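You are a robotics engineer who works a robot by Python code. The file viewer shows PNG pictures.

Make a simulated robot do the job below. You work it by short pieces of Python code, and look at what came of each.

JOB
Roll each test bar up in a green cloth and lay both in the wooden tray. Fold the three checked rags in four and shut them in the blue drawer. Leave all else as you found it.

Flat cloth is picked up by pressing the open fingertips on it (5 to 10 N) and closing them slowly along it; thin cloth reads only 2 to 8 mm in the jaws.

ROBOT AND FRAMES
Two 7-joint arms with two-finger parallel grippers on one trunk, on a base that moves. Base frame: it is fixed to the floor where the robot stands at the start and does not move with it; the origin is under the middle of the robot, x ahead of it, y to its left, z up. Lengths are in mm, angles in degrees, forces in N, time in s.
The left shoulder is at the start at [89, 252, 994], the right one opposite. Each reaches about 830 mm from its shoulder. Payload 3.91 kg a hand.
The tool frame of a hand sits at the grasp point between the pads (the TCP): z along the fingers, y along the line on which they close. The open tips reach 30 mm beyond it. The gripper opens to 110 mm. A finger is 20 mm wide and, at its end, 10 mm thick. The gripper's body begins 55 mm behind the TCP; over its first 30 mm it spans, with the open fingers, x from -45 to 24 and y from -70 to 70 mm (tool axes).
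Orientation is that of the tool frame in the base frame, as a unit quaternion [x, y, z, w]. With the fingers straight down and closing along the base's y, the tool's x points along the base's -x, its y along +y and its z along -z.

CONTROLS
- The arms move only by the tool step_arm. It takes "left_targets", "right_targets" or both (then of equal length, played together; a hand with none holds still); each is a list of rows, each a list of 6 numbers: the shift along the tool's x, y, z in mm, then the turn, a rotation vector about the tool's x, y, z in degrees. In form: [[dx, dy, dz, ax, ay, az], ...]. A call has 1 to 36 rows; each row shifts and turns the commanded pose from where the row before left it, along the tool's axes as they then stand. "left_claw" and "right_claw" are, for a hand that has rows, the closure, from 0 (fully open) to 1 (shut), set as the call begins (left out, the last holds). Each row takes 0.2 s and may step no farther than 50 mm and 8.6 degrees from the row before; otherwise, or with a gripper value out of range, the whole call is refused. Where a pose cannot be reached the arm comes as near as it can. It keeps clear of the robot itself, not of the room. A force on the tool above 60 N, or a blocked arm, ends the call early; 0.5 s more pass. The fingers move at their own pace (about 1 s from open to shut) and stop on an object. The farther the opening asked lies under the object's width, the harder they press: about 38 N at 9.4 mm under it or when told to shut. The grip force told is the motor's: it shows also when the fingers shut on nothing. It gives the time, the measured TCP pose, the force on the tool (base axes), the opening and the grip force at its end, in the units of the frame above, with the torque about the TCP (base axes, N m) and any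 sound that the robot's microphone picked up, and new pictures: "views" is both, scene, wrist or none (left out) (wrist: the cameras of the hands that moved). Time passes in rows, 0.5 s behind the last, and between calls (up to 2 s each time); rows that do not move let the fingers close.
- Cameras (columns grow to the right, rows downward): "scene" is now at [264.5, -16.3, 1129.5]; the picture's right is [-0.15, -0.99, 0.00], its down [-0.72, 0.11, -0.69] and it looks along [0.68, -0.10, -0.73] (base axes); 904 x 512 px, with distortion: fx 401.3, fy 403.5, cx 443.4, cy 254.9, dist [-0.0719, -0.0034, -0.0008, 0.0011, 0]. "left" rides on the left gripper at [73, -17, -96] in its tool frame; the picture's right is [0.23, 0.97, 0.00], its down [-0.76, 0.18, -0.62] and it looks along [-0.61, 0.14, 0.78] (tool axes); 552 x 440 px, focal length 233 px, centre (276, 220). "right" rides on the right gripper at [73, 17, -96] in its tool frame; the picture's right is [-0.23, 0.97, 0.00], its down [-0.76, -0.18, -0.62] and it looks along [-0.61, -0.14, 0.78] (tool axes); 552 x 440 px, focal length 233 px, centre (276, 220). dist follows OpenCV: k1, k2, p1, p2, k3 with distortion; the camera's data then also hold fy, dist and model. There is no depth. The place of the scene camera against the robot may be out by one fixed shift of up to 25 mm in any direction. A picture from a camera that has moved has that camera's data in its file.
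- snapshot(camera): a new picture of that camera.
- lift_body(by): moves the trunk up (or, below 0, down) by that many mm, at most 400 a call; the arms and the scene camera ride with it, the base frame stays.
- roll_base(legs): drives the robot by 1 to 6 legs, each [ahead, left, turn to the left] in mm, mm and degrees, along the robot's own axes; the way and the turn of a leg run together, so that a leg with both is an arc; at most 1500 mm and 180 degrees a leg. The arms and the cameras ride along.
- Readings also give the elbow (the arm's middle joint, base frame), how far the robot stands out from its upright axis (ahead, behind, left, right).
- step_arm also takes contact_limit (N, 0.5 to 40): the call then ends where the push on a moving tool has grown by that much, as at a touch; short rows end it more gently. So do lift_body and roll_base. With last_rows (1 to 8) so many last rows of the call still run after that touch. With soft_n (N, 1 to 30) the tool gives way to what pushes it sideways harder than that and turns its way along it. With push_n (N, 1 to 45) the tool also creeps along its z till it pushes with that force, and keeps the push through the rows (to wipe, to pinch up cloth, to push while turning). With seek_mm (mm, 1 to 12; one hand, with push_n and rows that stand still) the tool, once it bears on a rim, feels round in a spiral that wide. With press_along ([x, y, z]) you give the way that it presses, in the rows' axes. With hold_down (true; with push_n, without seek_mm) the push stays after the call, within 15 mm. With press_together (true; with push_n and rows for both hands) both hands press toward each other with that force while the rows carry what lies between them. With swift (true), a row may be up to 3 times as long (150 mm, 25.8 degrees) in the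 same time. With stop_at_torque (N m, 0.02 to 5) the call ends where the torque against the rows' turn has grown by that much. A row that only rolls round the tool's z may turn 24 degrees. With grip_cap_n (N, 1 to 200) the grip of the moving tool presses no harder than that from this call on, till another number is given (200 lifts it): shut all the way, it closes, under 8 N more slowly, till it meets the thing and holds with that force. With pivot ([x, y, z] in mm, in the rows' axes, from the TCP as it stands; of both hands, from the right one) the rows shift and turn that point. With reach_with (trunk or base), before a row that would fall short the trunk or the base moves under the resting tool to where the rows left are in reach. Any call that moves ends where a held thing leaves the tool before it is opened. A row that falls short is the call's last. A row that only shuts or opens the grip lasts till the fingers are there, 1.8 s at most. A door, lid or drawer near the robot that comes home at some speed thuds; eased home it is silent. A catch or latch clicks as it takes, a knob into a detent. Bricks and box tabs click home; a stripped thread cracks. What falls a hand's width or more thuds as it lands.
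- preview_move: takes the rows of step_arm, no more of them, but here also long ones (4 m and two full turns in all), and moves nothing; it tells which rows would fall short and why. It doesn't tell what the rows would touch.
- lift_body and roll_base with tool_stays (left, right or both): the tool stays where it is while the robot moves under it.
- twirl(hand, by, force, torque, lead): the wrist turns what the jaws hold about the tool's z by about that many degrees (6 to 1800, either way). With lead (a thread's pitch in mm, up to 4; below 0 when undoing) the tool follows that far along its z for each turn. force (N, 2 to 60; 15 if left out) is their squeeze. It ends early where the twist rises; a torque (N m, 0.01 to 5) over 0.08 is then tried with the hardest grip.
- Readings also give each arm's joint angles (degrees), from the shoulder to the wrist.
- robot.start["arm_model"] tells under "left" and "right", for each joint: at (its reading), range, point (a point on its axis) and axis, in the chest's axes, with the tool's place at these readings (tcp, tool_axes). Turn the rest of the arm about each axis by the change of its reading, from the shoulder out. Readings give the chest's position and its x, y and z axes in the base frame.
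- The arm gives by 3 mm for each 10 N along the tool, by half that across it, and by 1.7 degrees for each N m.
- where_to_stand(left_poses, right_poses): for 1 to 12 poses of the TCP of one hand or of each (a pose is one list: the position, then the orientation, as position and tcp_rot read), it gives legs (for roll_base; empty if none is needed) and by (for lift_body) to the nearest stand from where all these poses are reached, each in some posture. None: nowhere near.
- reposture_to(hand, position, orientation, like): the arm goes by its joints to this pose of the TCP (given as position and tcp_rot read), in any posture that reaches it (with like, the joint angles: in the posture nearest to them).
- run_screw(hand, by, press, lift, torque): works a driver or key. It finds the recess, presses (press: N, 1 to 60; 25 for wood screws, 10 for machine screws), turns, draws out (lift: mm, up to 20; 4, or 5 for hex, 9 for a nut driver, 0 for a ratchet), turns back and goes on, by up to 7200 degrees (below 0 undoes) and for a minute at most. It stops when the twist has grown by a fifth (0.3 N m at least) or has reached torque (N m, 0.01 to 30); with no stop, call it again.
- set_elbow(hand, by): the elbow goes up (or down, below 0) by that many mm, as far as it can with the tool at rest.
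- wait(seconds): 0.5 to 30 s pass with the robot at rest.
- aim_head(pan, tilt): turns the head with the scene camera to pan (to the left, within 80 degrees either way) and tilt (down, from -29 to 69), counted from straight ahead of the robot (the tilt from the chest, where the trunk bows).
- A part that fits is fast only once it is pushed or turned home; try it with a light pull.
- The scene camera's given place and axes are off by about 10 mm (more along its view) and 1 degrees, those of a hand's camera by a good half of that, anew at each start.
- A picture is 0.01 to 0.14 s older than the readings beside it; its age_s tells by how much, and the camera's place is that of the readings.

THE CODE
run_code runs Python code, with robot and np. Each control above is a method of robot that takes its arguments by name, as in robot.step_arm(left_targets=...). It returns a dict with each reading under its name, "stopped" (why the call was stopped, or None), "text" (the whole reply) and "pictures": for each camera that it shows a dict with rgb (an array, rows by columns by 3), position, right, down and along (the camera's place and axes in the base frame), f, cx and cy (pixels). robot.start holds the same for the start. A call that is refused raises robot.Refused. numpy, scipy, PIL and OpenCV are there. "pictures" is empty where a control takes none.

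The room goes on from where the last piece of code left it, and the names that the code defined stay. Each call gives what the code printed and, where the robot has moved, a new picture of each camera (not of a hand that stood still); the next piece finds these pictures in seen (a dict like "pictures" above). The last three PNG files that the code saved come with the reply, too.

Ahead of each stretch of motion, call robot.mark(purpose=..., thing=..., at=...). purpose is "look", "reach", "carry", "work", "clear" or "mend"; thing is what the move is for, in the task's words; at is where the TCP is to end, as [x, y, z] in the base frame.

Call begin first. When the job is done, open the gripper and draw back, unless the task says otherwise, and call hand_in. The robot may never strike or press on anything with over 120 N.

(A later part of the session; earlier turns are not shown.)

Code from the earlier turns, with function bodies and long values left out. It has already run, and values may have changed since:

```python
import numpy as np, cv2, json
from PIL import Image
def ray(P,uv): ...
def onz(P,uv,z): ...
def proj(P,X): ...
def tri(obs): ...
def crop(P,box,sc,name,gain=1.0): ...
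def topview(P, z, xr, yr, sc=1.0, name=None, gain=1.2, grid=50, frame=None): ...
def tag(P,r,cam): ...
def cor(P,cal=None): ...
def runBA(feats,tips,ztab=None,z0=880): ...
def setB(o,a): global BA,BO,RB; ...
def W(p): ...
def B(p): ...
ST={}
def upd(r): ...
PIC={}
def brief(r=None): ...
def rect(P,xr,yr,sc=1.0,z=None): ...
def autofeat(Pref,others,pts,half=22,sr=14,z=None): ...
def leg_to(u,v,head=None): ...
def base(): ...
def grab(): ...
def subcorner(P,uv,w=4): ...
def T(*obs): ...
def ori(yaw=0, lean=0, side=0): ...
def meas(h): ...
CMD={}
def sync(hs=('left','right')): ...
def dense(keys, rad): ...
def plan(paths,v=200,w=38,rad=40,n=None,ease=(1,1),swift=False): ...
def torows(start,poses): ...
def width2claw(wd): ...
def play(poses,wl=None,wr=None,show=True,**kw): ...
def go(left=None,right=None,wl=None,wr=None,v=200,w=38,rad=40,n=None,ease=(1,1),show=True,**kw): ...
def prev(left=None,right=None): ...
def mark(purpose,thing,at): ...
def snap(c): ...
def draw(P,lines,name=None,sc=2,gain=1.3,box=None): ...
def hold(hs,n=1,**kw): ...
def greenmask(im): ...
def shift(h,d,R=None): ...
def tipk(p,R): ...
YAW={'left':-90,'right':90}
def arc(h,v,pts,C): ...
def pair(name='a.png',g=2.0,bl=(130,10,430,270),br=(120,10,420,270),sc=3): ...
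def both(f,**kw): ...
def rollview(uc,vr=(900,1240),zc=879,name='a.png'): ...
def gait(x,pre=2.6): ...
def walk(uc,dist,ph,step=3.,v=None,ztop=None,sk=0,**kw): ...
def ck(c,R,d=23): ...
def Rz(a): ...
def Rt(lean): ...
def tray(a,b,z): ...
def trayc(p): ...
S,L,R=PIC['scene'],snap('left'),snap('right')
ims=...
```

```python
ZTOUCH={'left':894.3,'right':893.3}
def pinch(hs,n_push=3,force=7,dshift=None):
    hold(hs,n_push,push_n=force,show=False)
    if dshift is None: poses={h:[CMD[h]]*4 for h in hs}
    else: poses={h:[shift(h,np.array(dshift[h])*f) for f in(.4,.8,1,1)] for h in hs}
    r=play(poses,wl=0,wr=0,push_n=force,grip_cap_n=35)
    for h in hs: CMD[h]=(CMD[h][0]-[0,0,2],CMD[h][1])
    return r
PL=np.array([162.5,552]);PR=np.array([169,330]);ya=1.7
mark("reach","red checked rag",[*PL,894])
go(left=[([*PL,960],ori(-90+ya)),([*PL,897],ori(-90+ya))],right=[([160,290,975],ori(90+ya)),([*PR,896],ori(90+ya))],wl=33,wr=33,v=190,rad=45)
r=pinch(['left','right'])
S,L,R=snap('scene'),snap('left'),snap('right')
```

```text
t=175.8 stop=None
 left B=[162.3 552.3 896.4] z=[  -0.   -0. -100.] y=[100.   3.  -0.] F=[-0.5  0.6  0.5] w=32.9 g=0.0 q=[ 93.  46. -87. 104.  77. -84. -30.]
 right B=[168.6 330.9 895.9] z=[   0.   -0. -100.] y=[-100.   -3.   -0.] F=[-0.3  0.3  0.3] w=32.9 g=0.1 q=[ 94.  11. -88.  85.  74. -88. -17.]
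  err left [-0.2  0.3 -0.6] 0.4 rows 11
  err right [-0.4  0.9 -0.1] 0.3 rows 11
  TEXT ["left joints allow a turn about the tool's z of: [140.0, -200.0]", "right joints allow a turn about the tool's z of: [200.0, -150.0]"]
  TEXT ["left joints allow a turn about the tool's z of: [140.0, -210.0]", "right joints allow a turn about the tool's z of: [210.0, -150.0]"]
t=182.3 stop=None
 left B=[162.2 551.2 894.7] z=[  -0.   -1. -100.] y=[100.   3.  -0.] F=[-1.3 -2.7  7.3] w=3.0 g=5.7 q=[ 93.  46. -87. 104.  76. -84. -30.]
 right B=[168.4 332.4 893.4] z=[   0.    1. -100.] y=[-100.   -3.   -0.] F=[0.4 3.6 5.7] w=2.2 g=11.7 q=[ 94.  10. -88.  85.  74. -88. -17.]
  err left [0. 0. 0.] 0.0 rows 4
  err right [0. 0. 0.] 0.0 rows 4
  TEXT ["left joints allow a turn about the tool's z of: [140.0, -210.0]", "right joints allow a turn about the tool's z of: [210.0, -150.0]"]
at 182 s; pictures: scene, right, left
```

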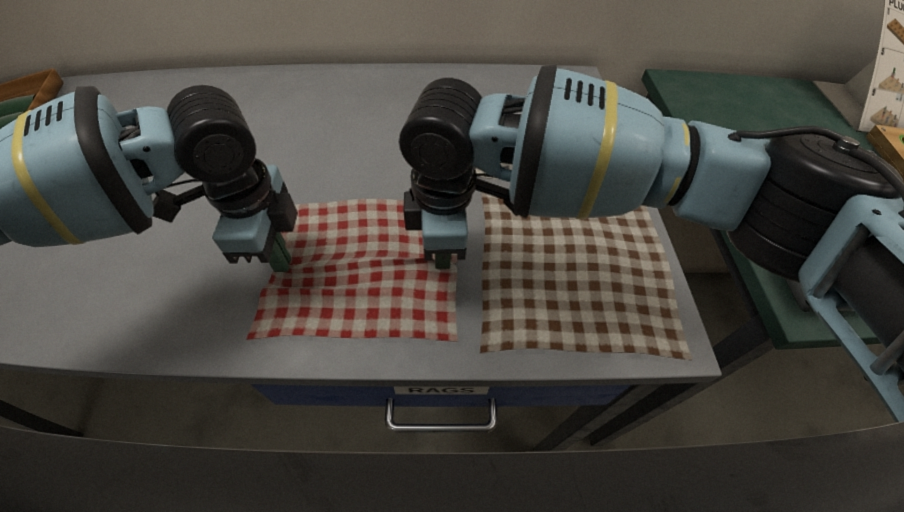

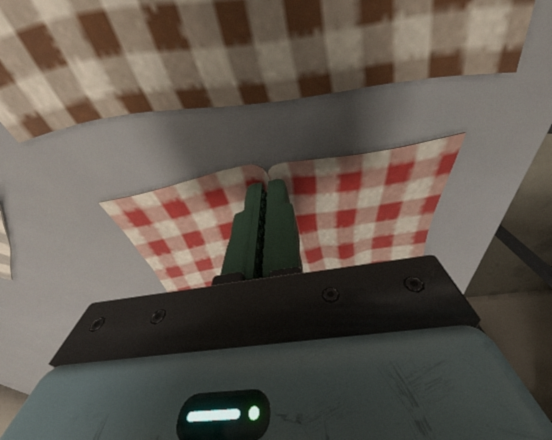

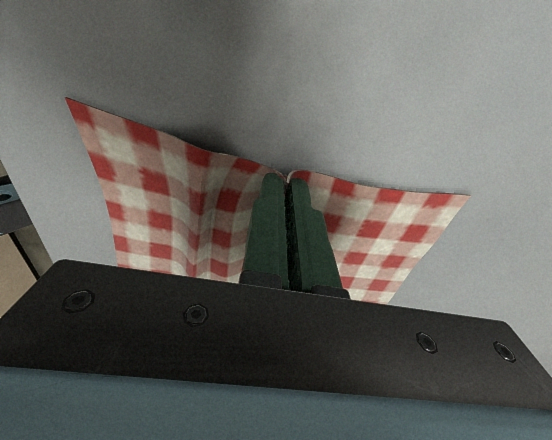

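```python
mark("work","fold the red checked rag",[205,551,1045])
go(left=[([166,550.5,990],ori(-90+ya)),([200,550.5,1045],ori(-90))],right=[([171,333,989],ori(90+ya)),([200,333,1044],ori(90))],v=110,rad=40)
S,L,R=snap('scene'),snap('left'),snap('right')
crop(S,(150,120,510,330),4,'a.png',1.5)
```

```text
t=184.8 stop=None
 left B=[ 199.2  550.8 1043.4] z=[   0.   -0. -100.] y=[100.   0.   0.] F=[-0.3 -1.1 -0.2] w=2.6 g=4.4 q=[108.  43. -80.  98.  89. -99. -35.]
 right B=[ 200.9  332.4 1042.6] z=[  -0.   -1. -100.] y=[-100.    0.    0.] F=[-0.2  2.4  0.3] w=2.2 g=11.7 q=[ 107.    8.  -79.   79.   85. -100.  -19.]
  err left [-0.8  0.3 -1.6] 0.1 rows 10
  err right [ 0.9 -0.6 -1.4] 0.6 rows 10
  TEXT ["left joints allow a turn about the tool's z of: [130.0, -200.0]", "right joints allow a turn about the tool's z of: [190.0, -150.0]"]
at 185 s; pictures: scene, right, left, a.png
```

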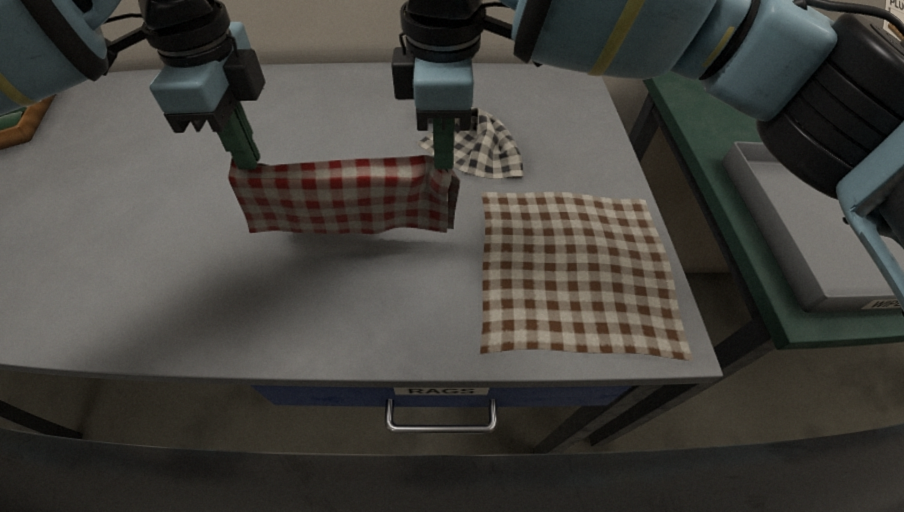

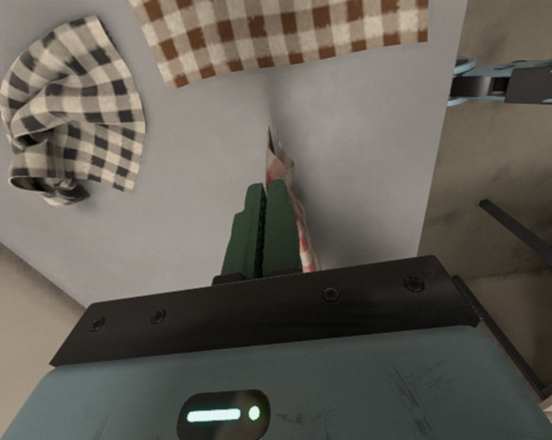

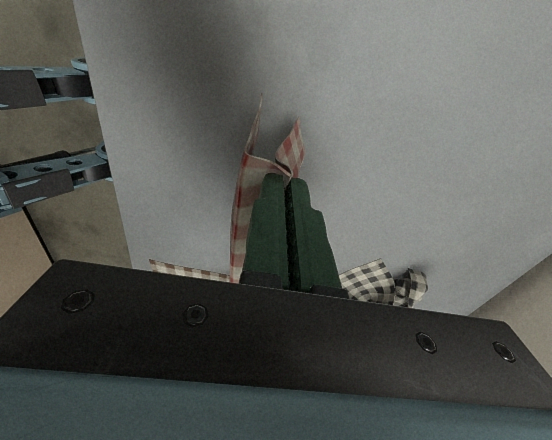

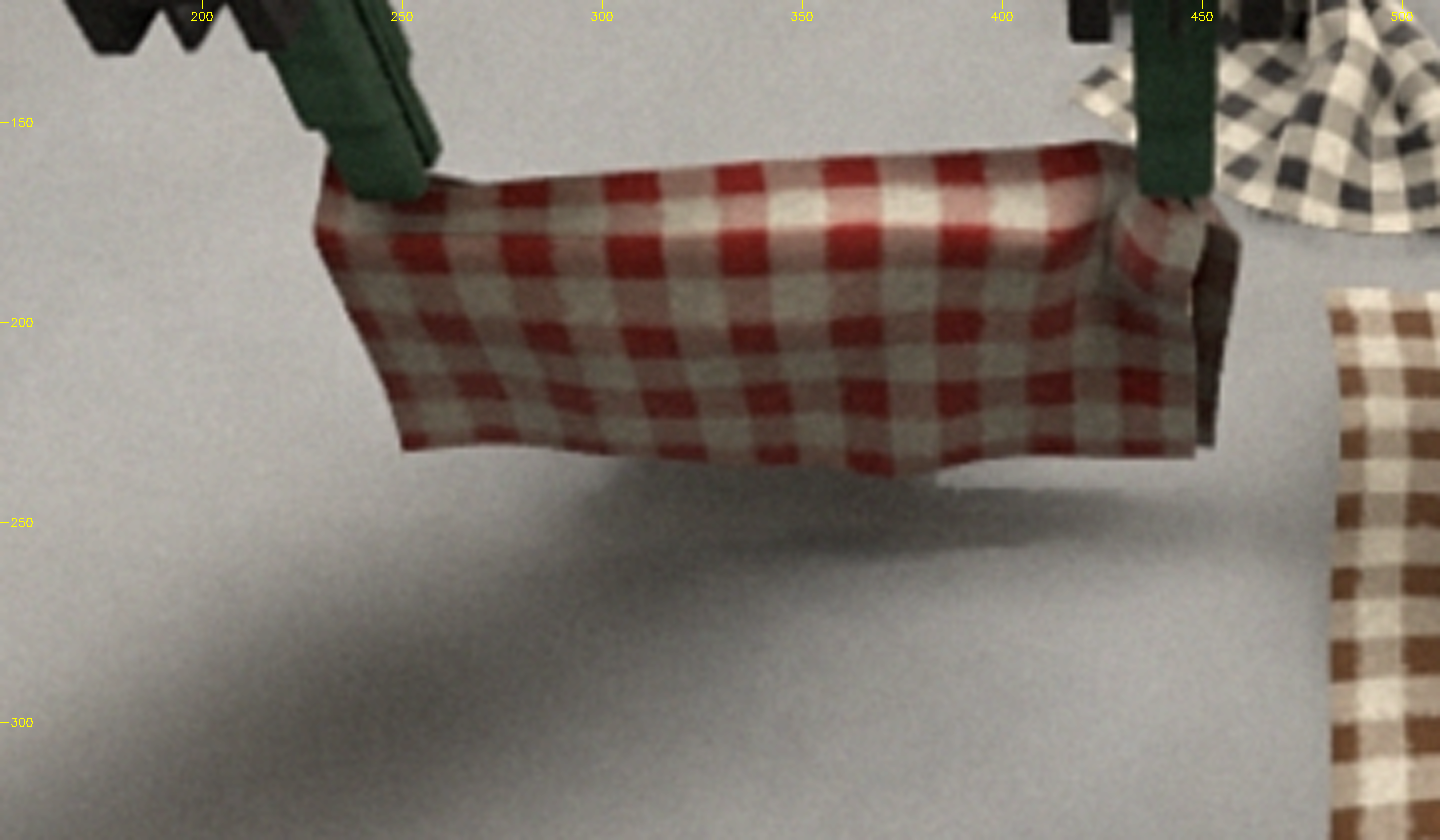

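```python
def layk(h,v,pts,yaw=0): return [tipk([a,v,863+b+(ZTOUCH[h]-893.3)],ori(YAW[h]+yaw,l)) for a,b,l in pts]
pts=[(192,124,-4),(160,82,-16),(118,40,-30),(88,18,-38),(66,12,-40)]
kl,kr=layk('left',550.3,pts),layk('right',333,pts)
r_=prev(left=kl,right=kr)
if 'every row' in r_['text']:
    mark("work","fold the red checked rag",kl[-1][0])
    go(left=kl,right=kr,v=100,w=30,rad=20)
    S,L,R=snap('scene'),snap('left'),snap('right');pair(g=1.3,bl=(180,60,500,300),br=(50,60,370,300))
```

```text
left hand would fall short: row 5 (row 5: joint 4 at its end (1 is at the shoulder); short by 20.0 mm and 2.0 degrees; the last pose is in reach with the trunk moved by 50.0 mm; with reach_with the robot looks for a place from which the rows are in reach)
at 187 s; pictures: scene
```

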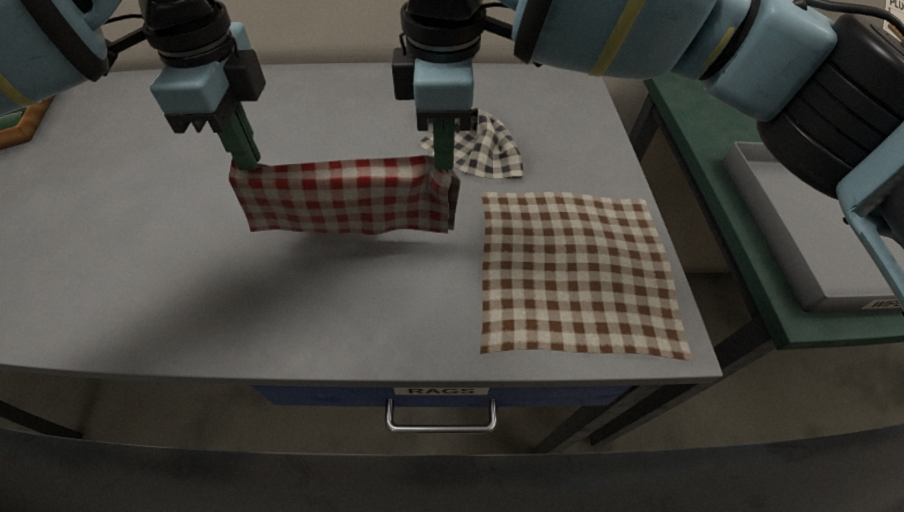

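```python
pts=[(216,140,0),(212,120,-3),(182,82,-13),(140,40,-25),(110,18,-32),(88,11,-35)]
kl,kr=layk('left',550.3,pts),layk('right',333,pts)
r_=prev(left=kl,right=kr)
if 'every row' in r_['text']:
    mark("work","fold the red checked rag",kl[-1][0])
    go(left=kl,right=kr,v=100,w=30,rad=20)
    S,L,R=snap('scene'),snap('left'),snap('right');pair(g=1.3,bl=(180,60,500,300),br=(50,60,370,300))
```

```text
every row is in reach
t=190.0 stop=None
 left B=[ 70.1 550.5 898.9] z=[ 57.  -0. -82.] y=[82. -0. 57.] F=[-0.7 -3.2  0.6] w=1.5 g=37.9 q=[ 83.  60. -95. 142.  23. -82.  -1.]
 right B=[ 70.9 331.8 897.5] z=[ 57.  -0. -82.] y=[-82.  -0. -57.] F=[1.4 2.6 0.5] w=2.2 g=11.5 q=[  94.   11. -103.  121.   35.  -99.   22.]
  err left [-0.7  0.2 -0.7] 0.1 rows 13
  err right [ 0.1 -1.2 -1.1] 0.3 rows 13
  TEXT ["left joints allow a turn about the tool's z of: [200.0, -260.0]", "right joints allow a turn about the tool's z of: [220.0, -170.0]"]
at 190 s; pictures: scene, right, left, a.png
```

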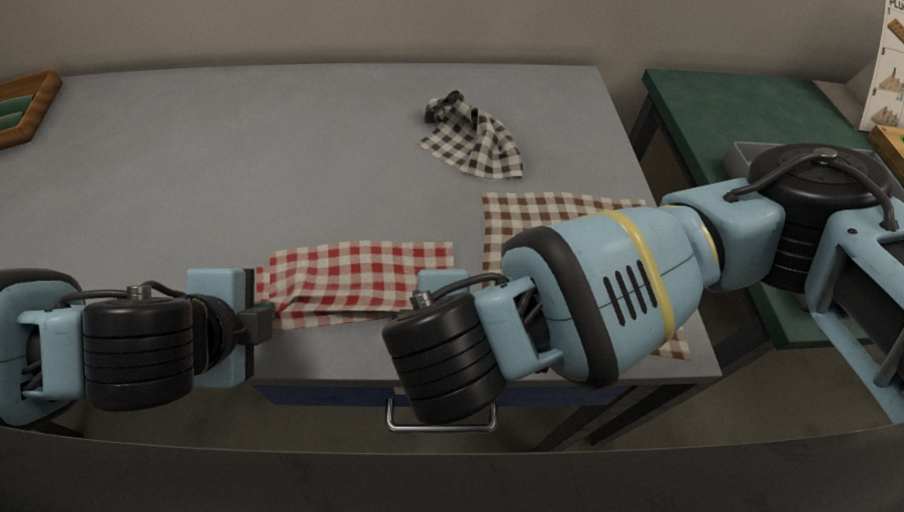

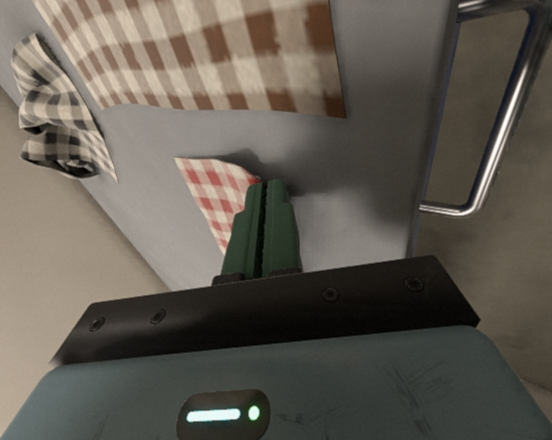

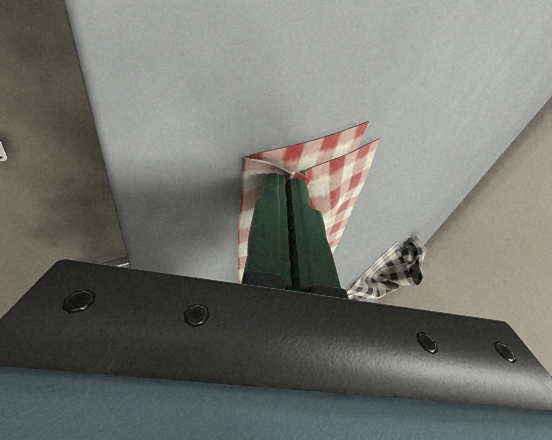

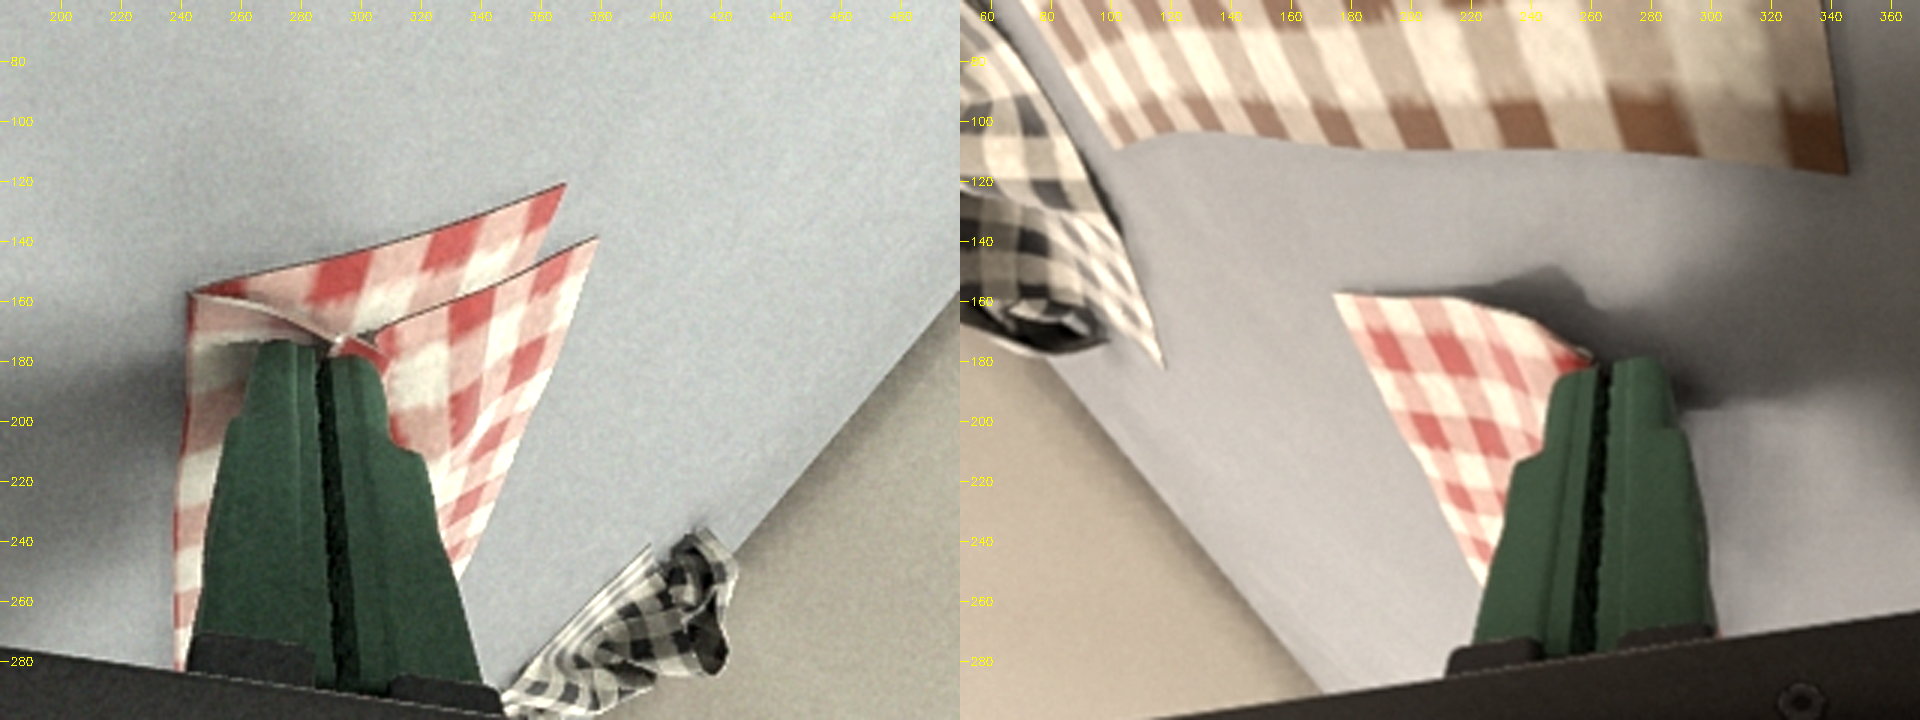

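```python
pts=[(72,20,-28),(48,14,-20)]
kl,kr=layk('left',549.8,pts),layk('right',333.3,pts)
r_=prev(left=kl,right=kr)
if 'every row' in r_['text']:
    go(left=kl,right=kr,v=60,w=25,rad=10)
    S,L,R=snap('scene'),snap('left'),snap('right');pair(g=1.3,bl=(180,60,500,300),br=(50,60,370,300))
```

```text
every row is in reach
t=191.5 stop=None
 left B=[ 36.6 550.5 904.7] z=[ 34.  -0. -94.] y=[94. -0. 34.] F=[-0.7 -2.6  0.5] w=1.5 g=38.1 q=[ 86.  60. -92. 143.  45. -84.  -5.]
 right B=[ 37.8 332.5 904.2] z=[ 34.  -0. -94.] y=[-94.   0. -34.] F=[1.  2.4 0.4] w=2.2 g=11.3 q=[ 92.  12. -96. 121.  51. -98.  19.]
  err left [-1.1  0.7 -1.5] 0.0 rows 5
  err right [ 0.  -0.8 -1. ] 0.3 rows 5
  TEXT ["left joints allow a turn about the tool's z of: [190.0, -220.0]", "right joints allow a turn about the tool's z of: [170.0, -210.0]"]
at 191 s; pictures: scene, right, left, a.png
```

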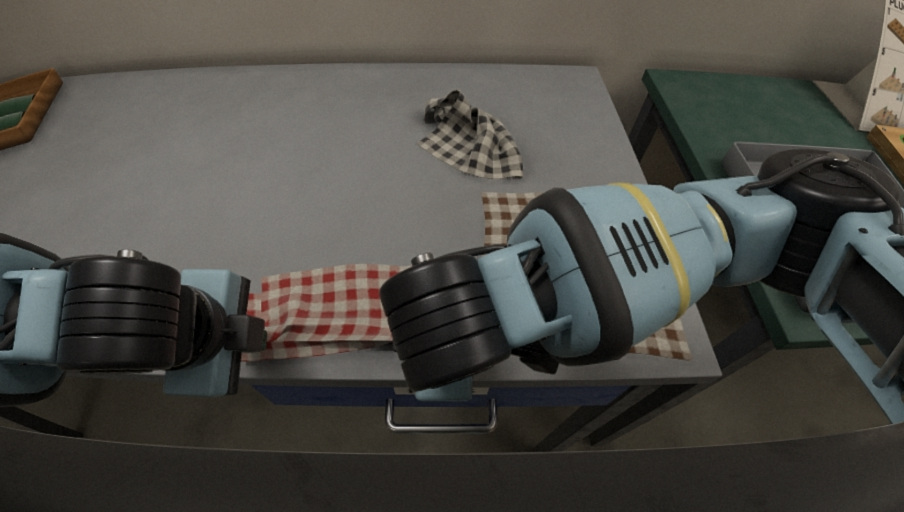

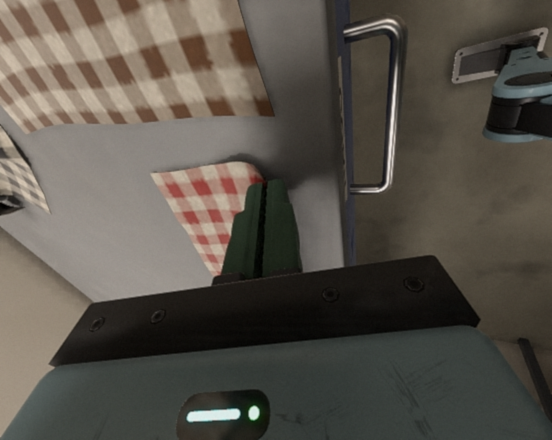

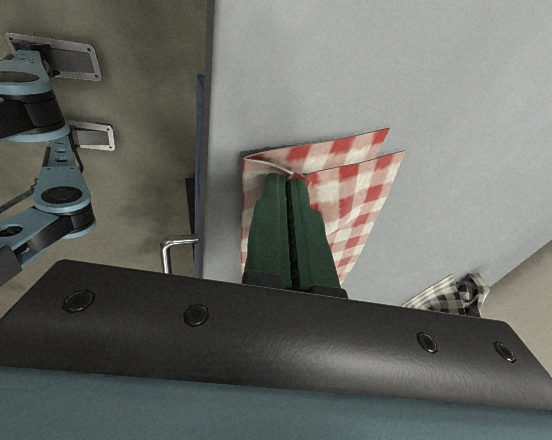

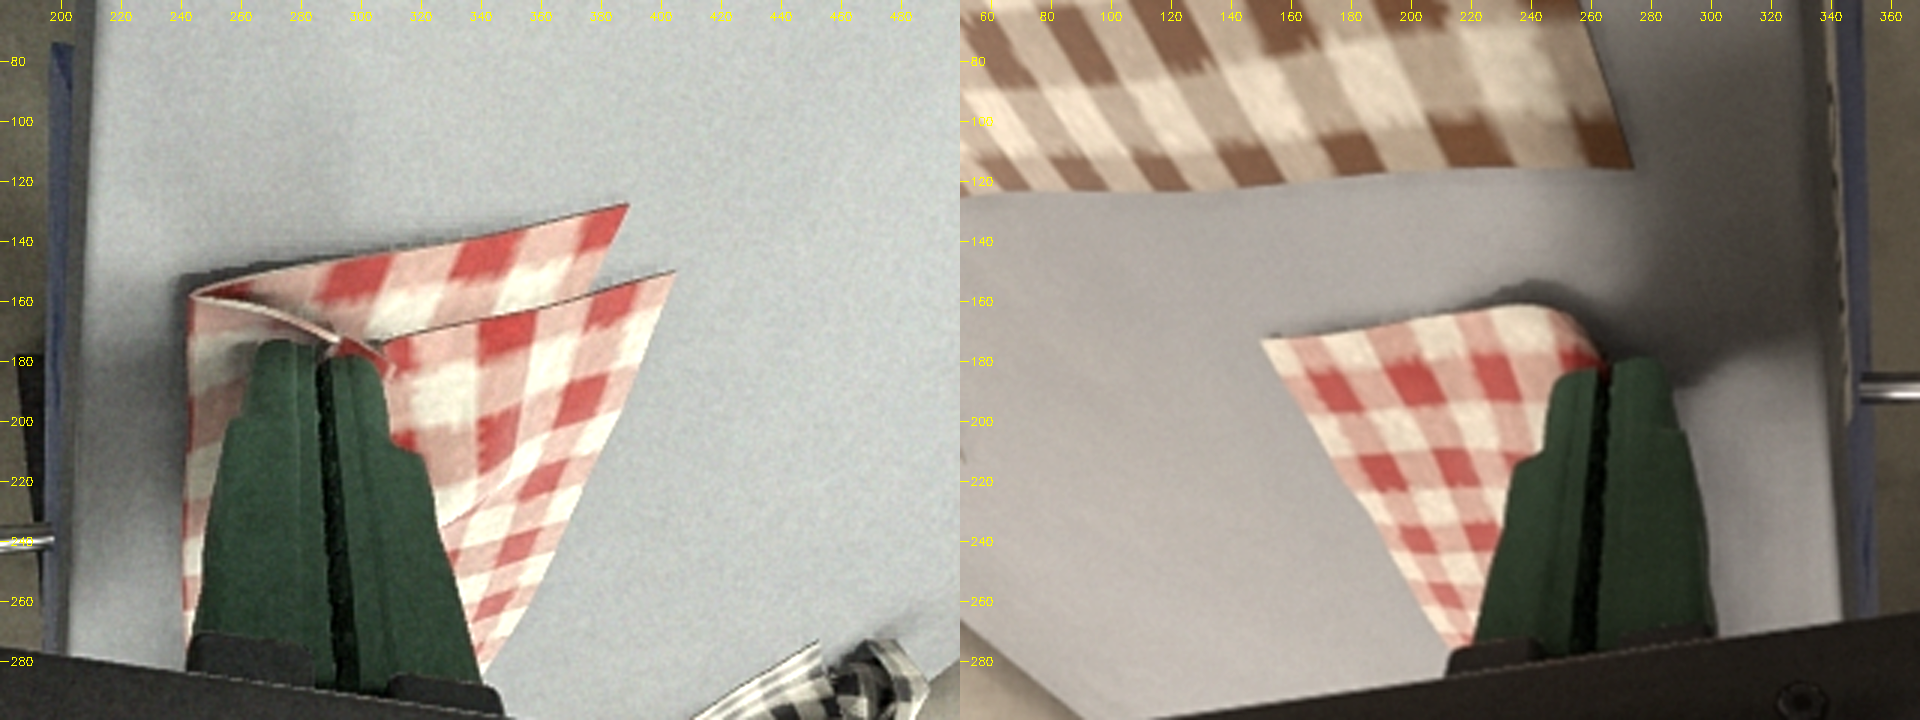

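```python
ims=[topview(cor(P),864,(0,190),(290,600),3.5,None,grid=20,frame=W,gain=1.3) for P in(S,L,R)]
Image.fromarray(np.vstack(ims)).save('a.png')
crop(L,(220,110,420,290),6,'b.png',1.3)
```

```text
at 191 s; pictures: a.png, b.png
```

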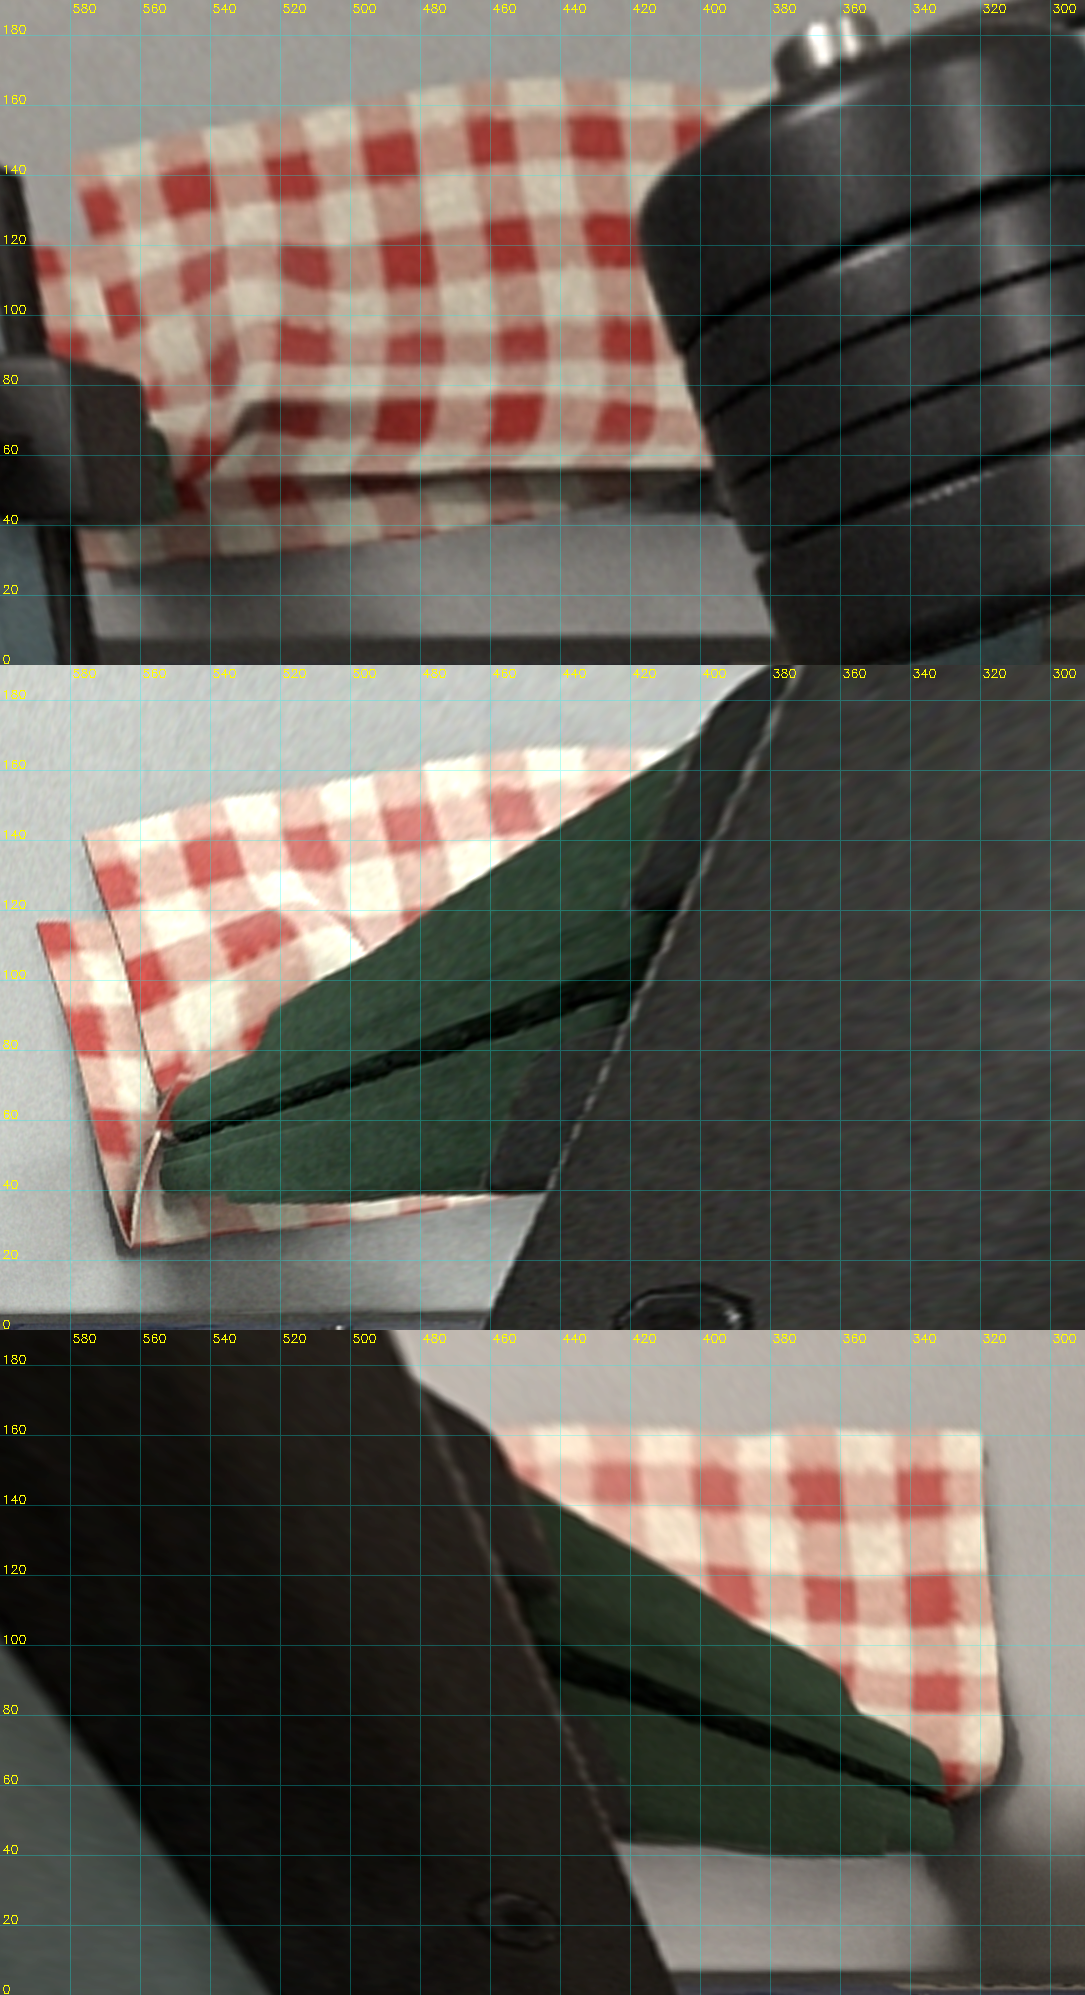

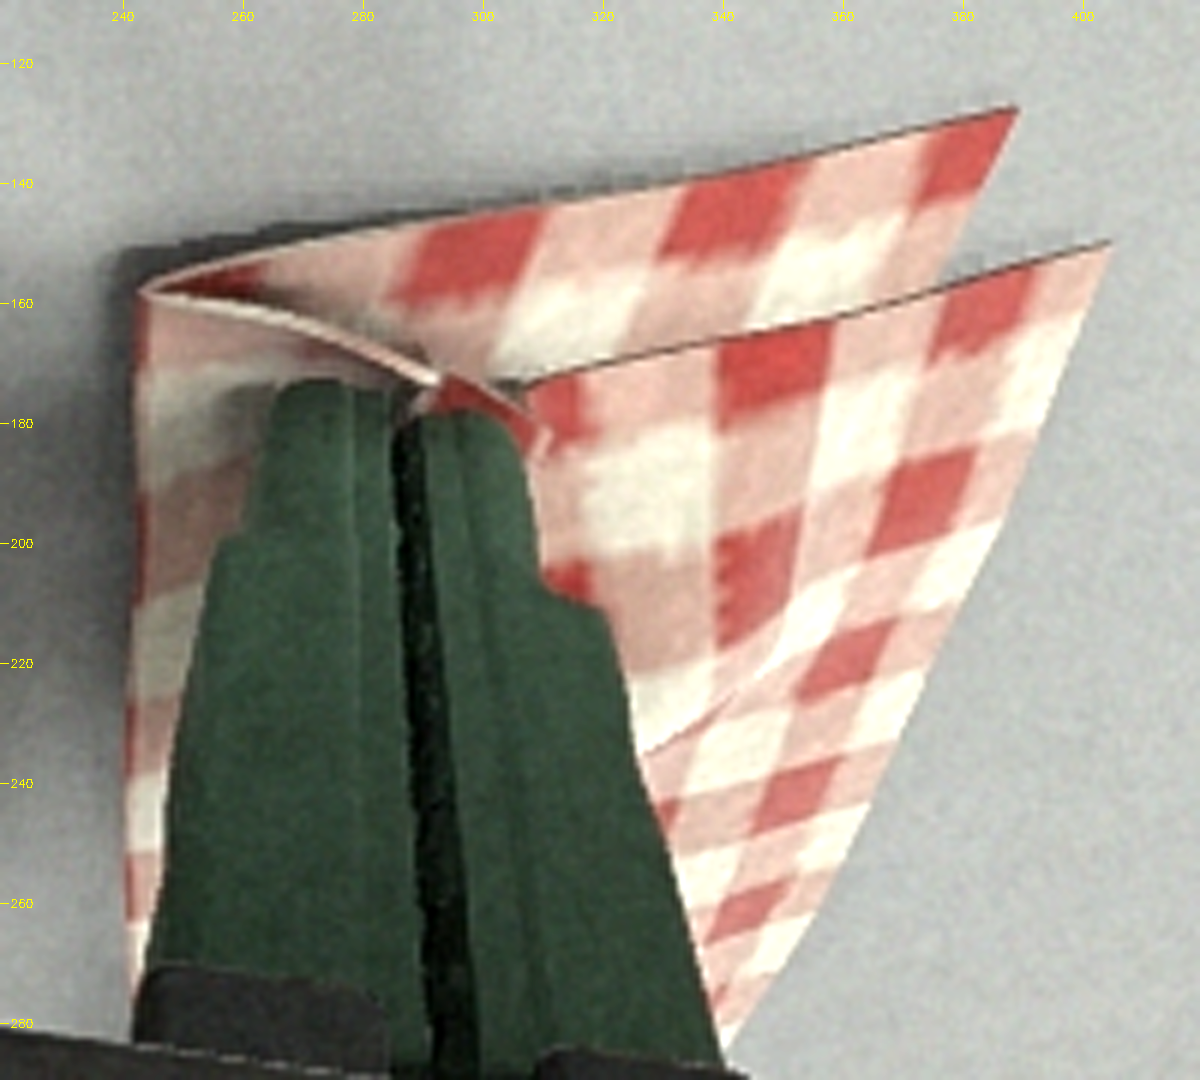

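```python
mark("clear","red checked rag",[90,560,1010])
hold(['left','right'],1,wl=24,wr=24,show=False)
go(left=[tipk([40,551,890],ori(-90,-14)),([60,565,975],ori(-90,-5)),([110,590,1020],ori(-90,0))],right=[tipk([40,332,889],ori(90,-14)),([60,300,975],ori(90,-5)),([120,170,1020],ori(90,0))],v=150,rad=20)
S,L,R=snap('scene'),snap('left'),snap('right')
ims=[topview(cor(P),865,(0,190),(290,610),3.5,None,grid=20,frame=W,gain=1.3) for P in(S,L)]
Image.fromarray(np.vstack(ims)).save('a.png')
```

```text
TEXT ["left joints allow a turn about the tool's z of: [190.0, -220.0]", "right joints allow a turn about the tool's z of: [170.0, -210.0]"]
t=194.5 stop=None
 left B=[ 109.4  590.4 1018.6] z=[   0.    0. -100.] y=[100.  -0.   0.] F=[-0.2  0.6  0.3] w=24.4 g=0.0 q=[104.  58. -80. 120.  89. -96. -28.]
 right B=[ 120.   169.5 1019.6] z=[  -0.   -0. -100.] y=[-100.    0.    0.] F=[-0.   0.1  0.3] w=24.1 g=0.0 q=[ 100.   39.  -76.  115.   87. -101.  -15.]
  err left [-0.6  0.4 -1.4] 0.3 rows 10
  err right [-0.  -0.5 -0.4] 0.4 rows 10
  TEXT ["left joints allow a turn about the tool's z of: [140.0, -200.0]", "right joints allow a turn about the tool's z of: [190.0, -150.0]"]
at 194 s; pictures: scene, right, left, a.png
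```

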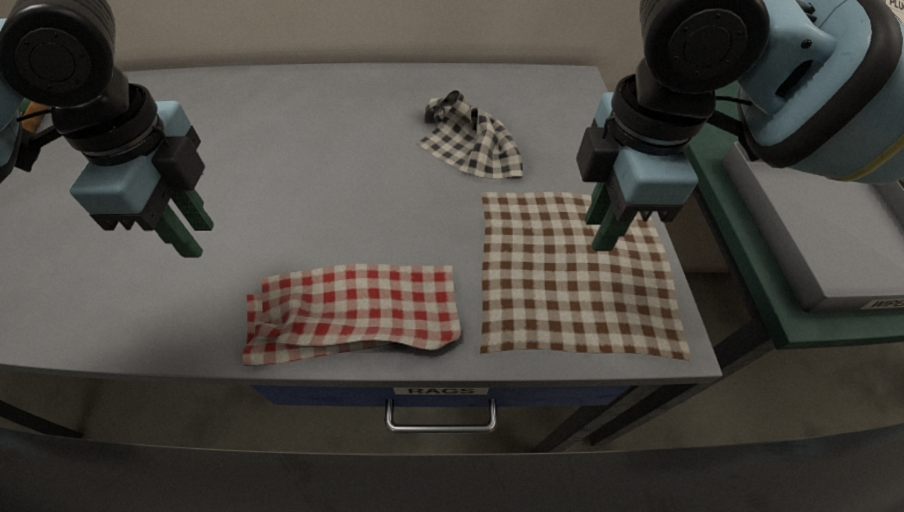

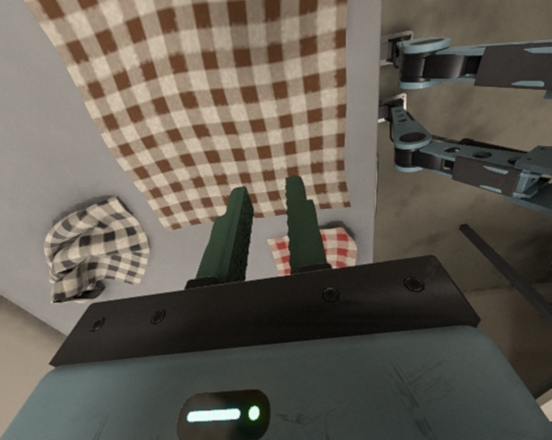

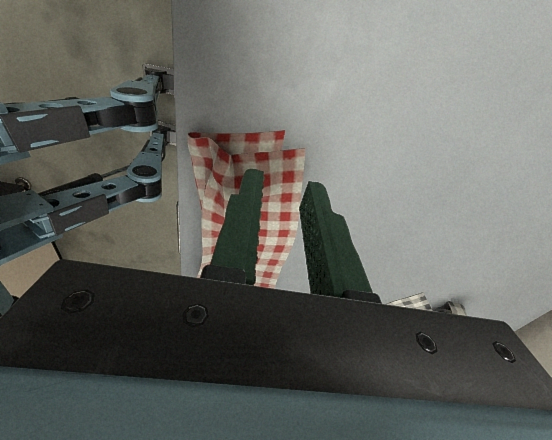

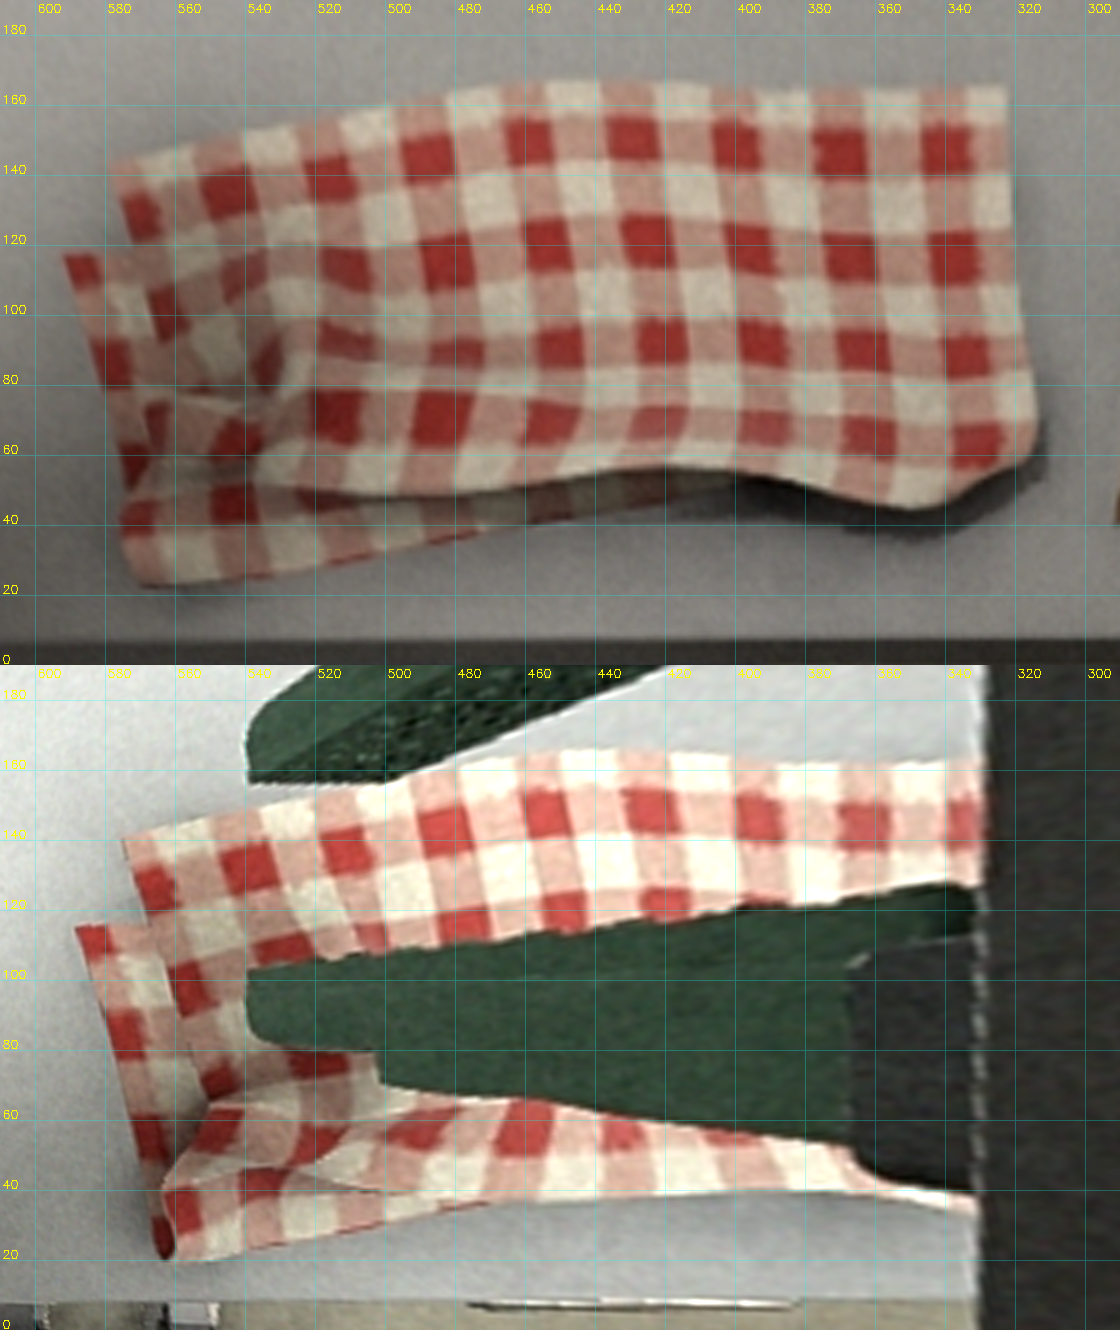

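```python
mark("reach","brown checked rag",[286,259,894])
r=upd(robot.roll_base(legs=[leg_to(-312,175)]));sync();print(base())
ya=-3
PL=np.array([286,259]);PR=np.array([275.5,32])
kl=[([230,300,975],ori(-90+ya)),([*PL,935],ori(-90+ya)),([*PL,906],ori(-90+ya))];kr=[([220,30,975],ori(90+ya)),([*PR,935],ori(90+ya)),([*PR,905],ori(90+ya))]
r_=prev(left=kl+[tipk([60,272,875],ori(-93,-35))],right=kr+[tipk([48,45,875],ori(87,-35))])
go(left=kl,right=kr,wl=27,wr=27,v=190,rad=35)
S,L,R=snap('scene'),snap('left'),snap('right')
ims=[topview(cor(P),863,(200,340),vr,4,None,grid=20,frame=W,gain=1.4) for P,vr in((L,(170,330)),(R,(-40,120)))]
Image.fromarray(np.hstack(ims)).save('a.png')
```

```text
(array([-309.5,  177.1]), np.float64(0.09))
every row is in reach
t=199.3 stop=None
 left B=[286.  259.6 906.2] z=[   0.    0. -100.] y=[100.  -5.   0.] F=[-0.2  0.5  0.2] w=27.4 g=0.2 q=[ 98.  11. -85.  59.  78. -86. -45.]
 right B=[275.5  31.8 905.6] z=[  -0.    0. -100.] y=[-100.    5.    0.] F=[ 0.  -0.3  0.3] w=27.0 g=0.1 q=[ 95.  22. -81.  70.  76. -88. -40.]
  err left [0.  0.6 0.2] 0.1 rows 10
  err right [ 0.  -0.2  0.6] 0.2 rows 10
  TEXT ["left joints allow a turn about the tool's z of: [120.0, -220.0]", "right joints allow a turn about the tool's z of: [240.0, -130.0]"]
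at 199 s; pictures: scene, right, left, a.png
```

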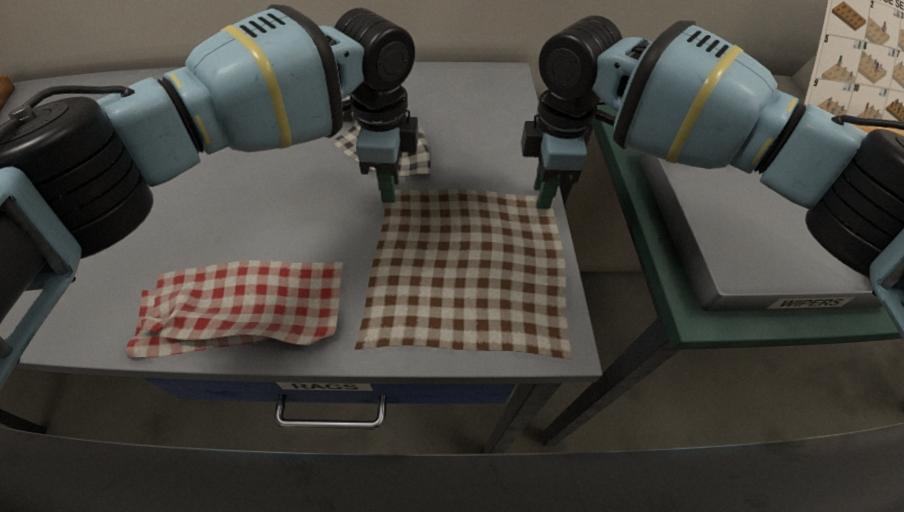

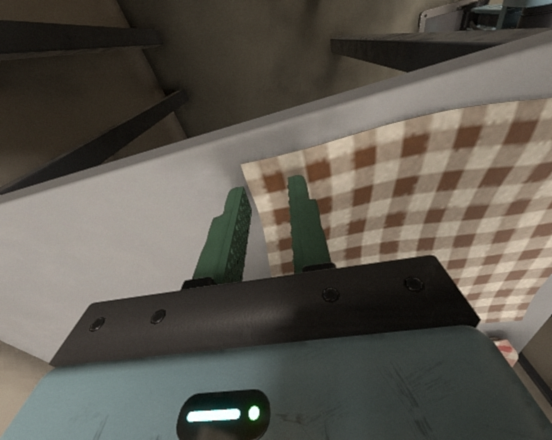

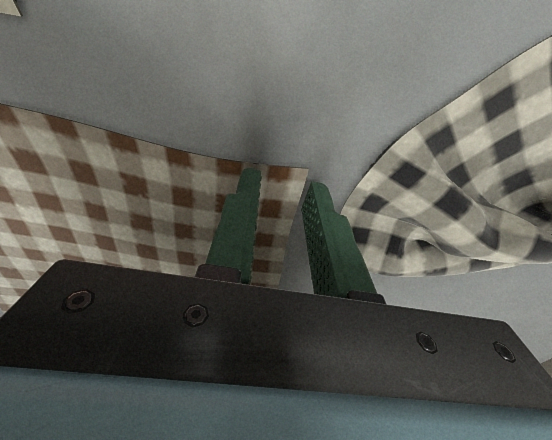

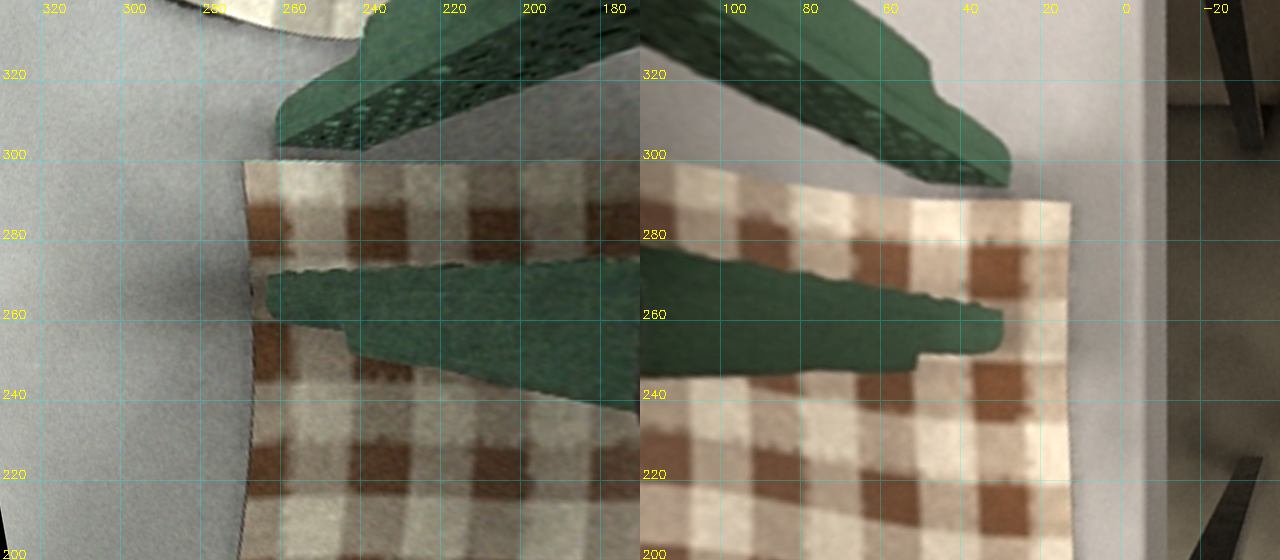

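```python
def pinch(hs,force=7,dshift=None,n_push=3):
    hold(hs,n_push,push_n=force,show=False);t0=ST['clock']
    if dshift is None: poses={h:[CMD[h]] for h in hs}
    else: poses={h:[shift(h,np.array(dshift[h])*f) for f in(.4,.8,1,1)] for h in hs}
    r=play(poses,wl=0,wr=0,push_n=force,grip_cap_n=35);print('closing took',round(ST['clock']-t0,1))
    for h in hs: CMD[h]=(CMD[h][0]-[0,0,2],CMD[h][1])
    return r
PL=np.array([282.5,255.5]);PR=np.array([272.5,27])
go(left=[([*PL,896.5],ori(-90+ya))],right=[([*PR,895.5],ori(90+ya))],n=2,ease=(0,0),show=False)
mark("work","fold the brown checked rag",[271,256,894])
r=pinch(['left','right'],dshift={'left':[-11,.6,0],'right':[-11,.6,0]})
S,L,R=snap('scene'),snap('left'),snap('right');pair(g=1.5,bl=(180,90,400,290),br=(160,90,380,290),sc=4)
```

```text
TEXT ["left joints allow a turn about the tool's z of: [120.0, -220.0]", "right joints allow a turn about the tool's z of: [260.0, -130.0]"]
  TEXT ["left joints allow a turn about the tool's z of: [120.0, -220.0]", "right joints allow a turn about the tool's z of: [220.0, -130.0]"]
t=202.5 stop=None
 left B=[271.6 255.9 895.5] z=[   0.   -1. -100.] y=[100.  -5.   0.] F=[ 1.3 -0.1  6.6] w=8.5 g=25.8 q=[ 96.  13. -85.  64.  77. -85. -42.]
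 right B=[261.8  28.1 893.4] z=[   0.    0. -100.] y=[-100.    5.   -0.] F=[0.2 0.5 8.1] w=0.0 g=28.5 q=[ 93.  24. -82.  74.  75. -87. -38.]
  err left [0. 0. 0.] 0.0 rows 4
  err right [0. 0. 0.] 0.0 rows 4
  TEXT ["left joints allow a turn about the tool's z of: [130.0, -220.0]", "right joints allow a turn about the tool's z of: [240.0, -130.0]"]
closing took 1.4
at 203 s; pictures: scene, right, left, a.png
```

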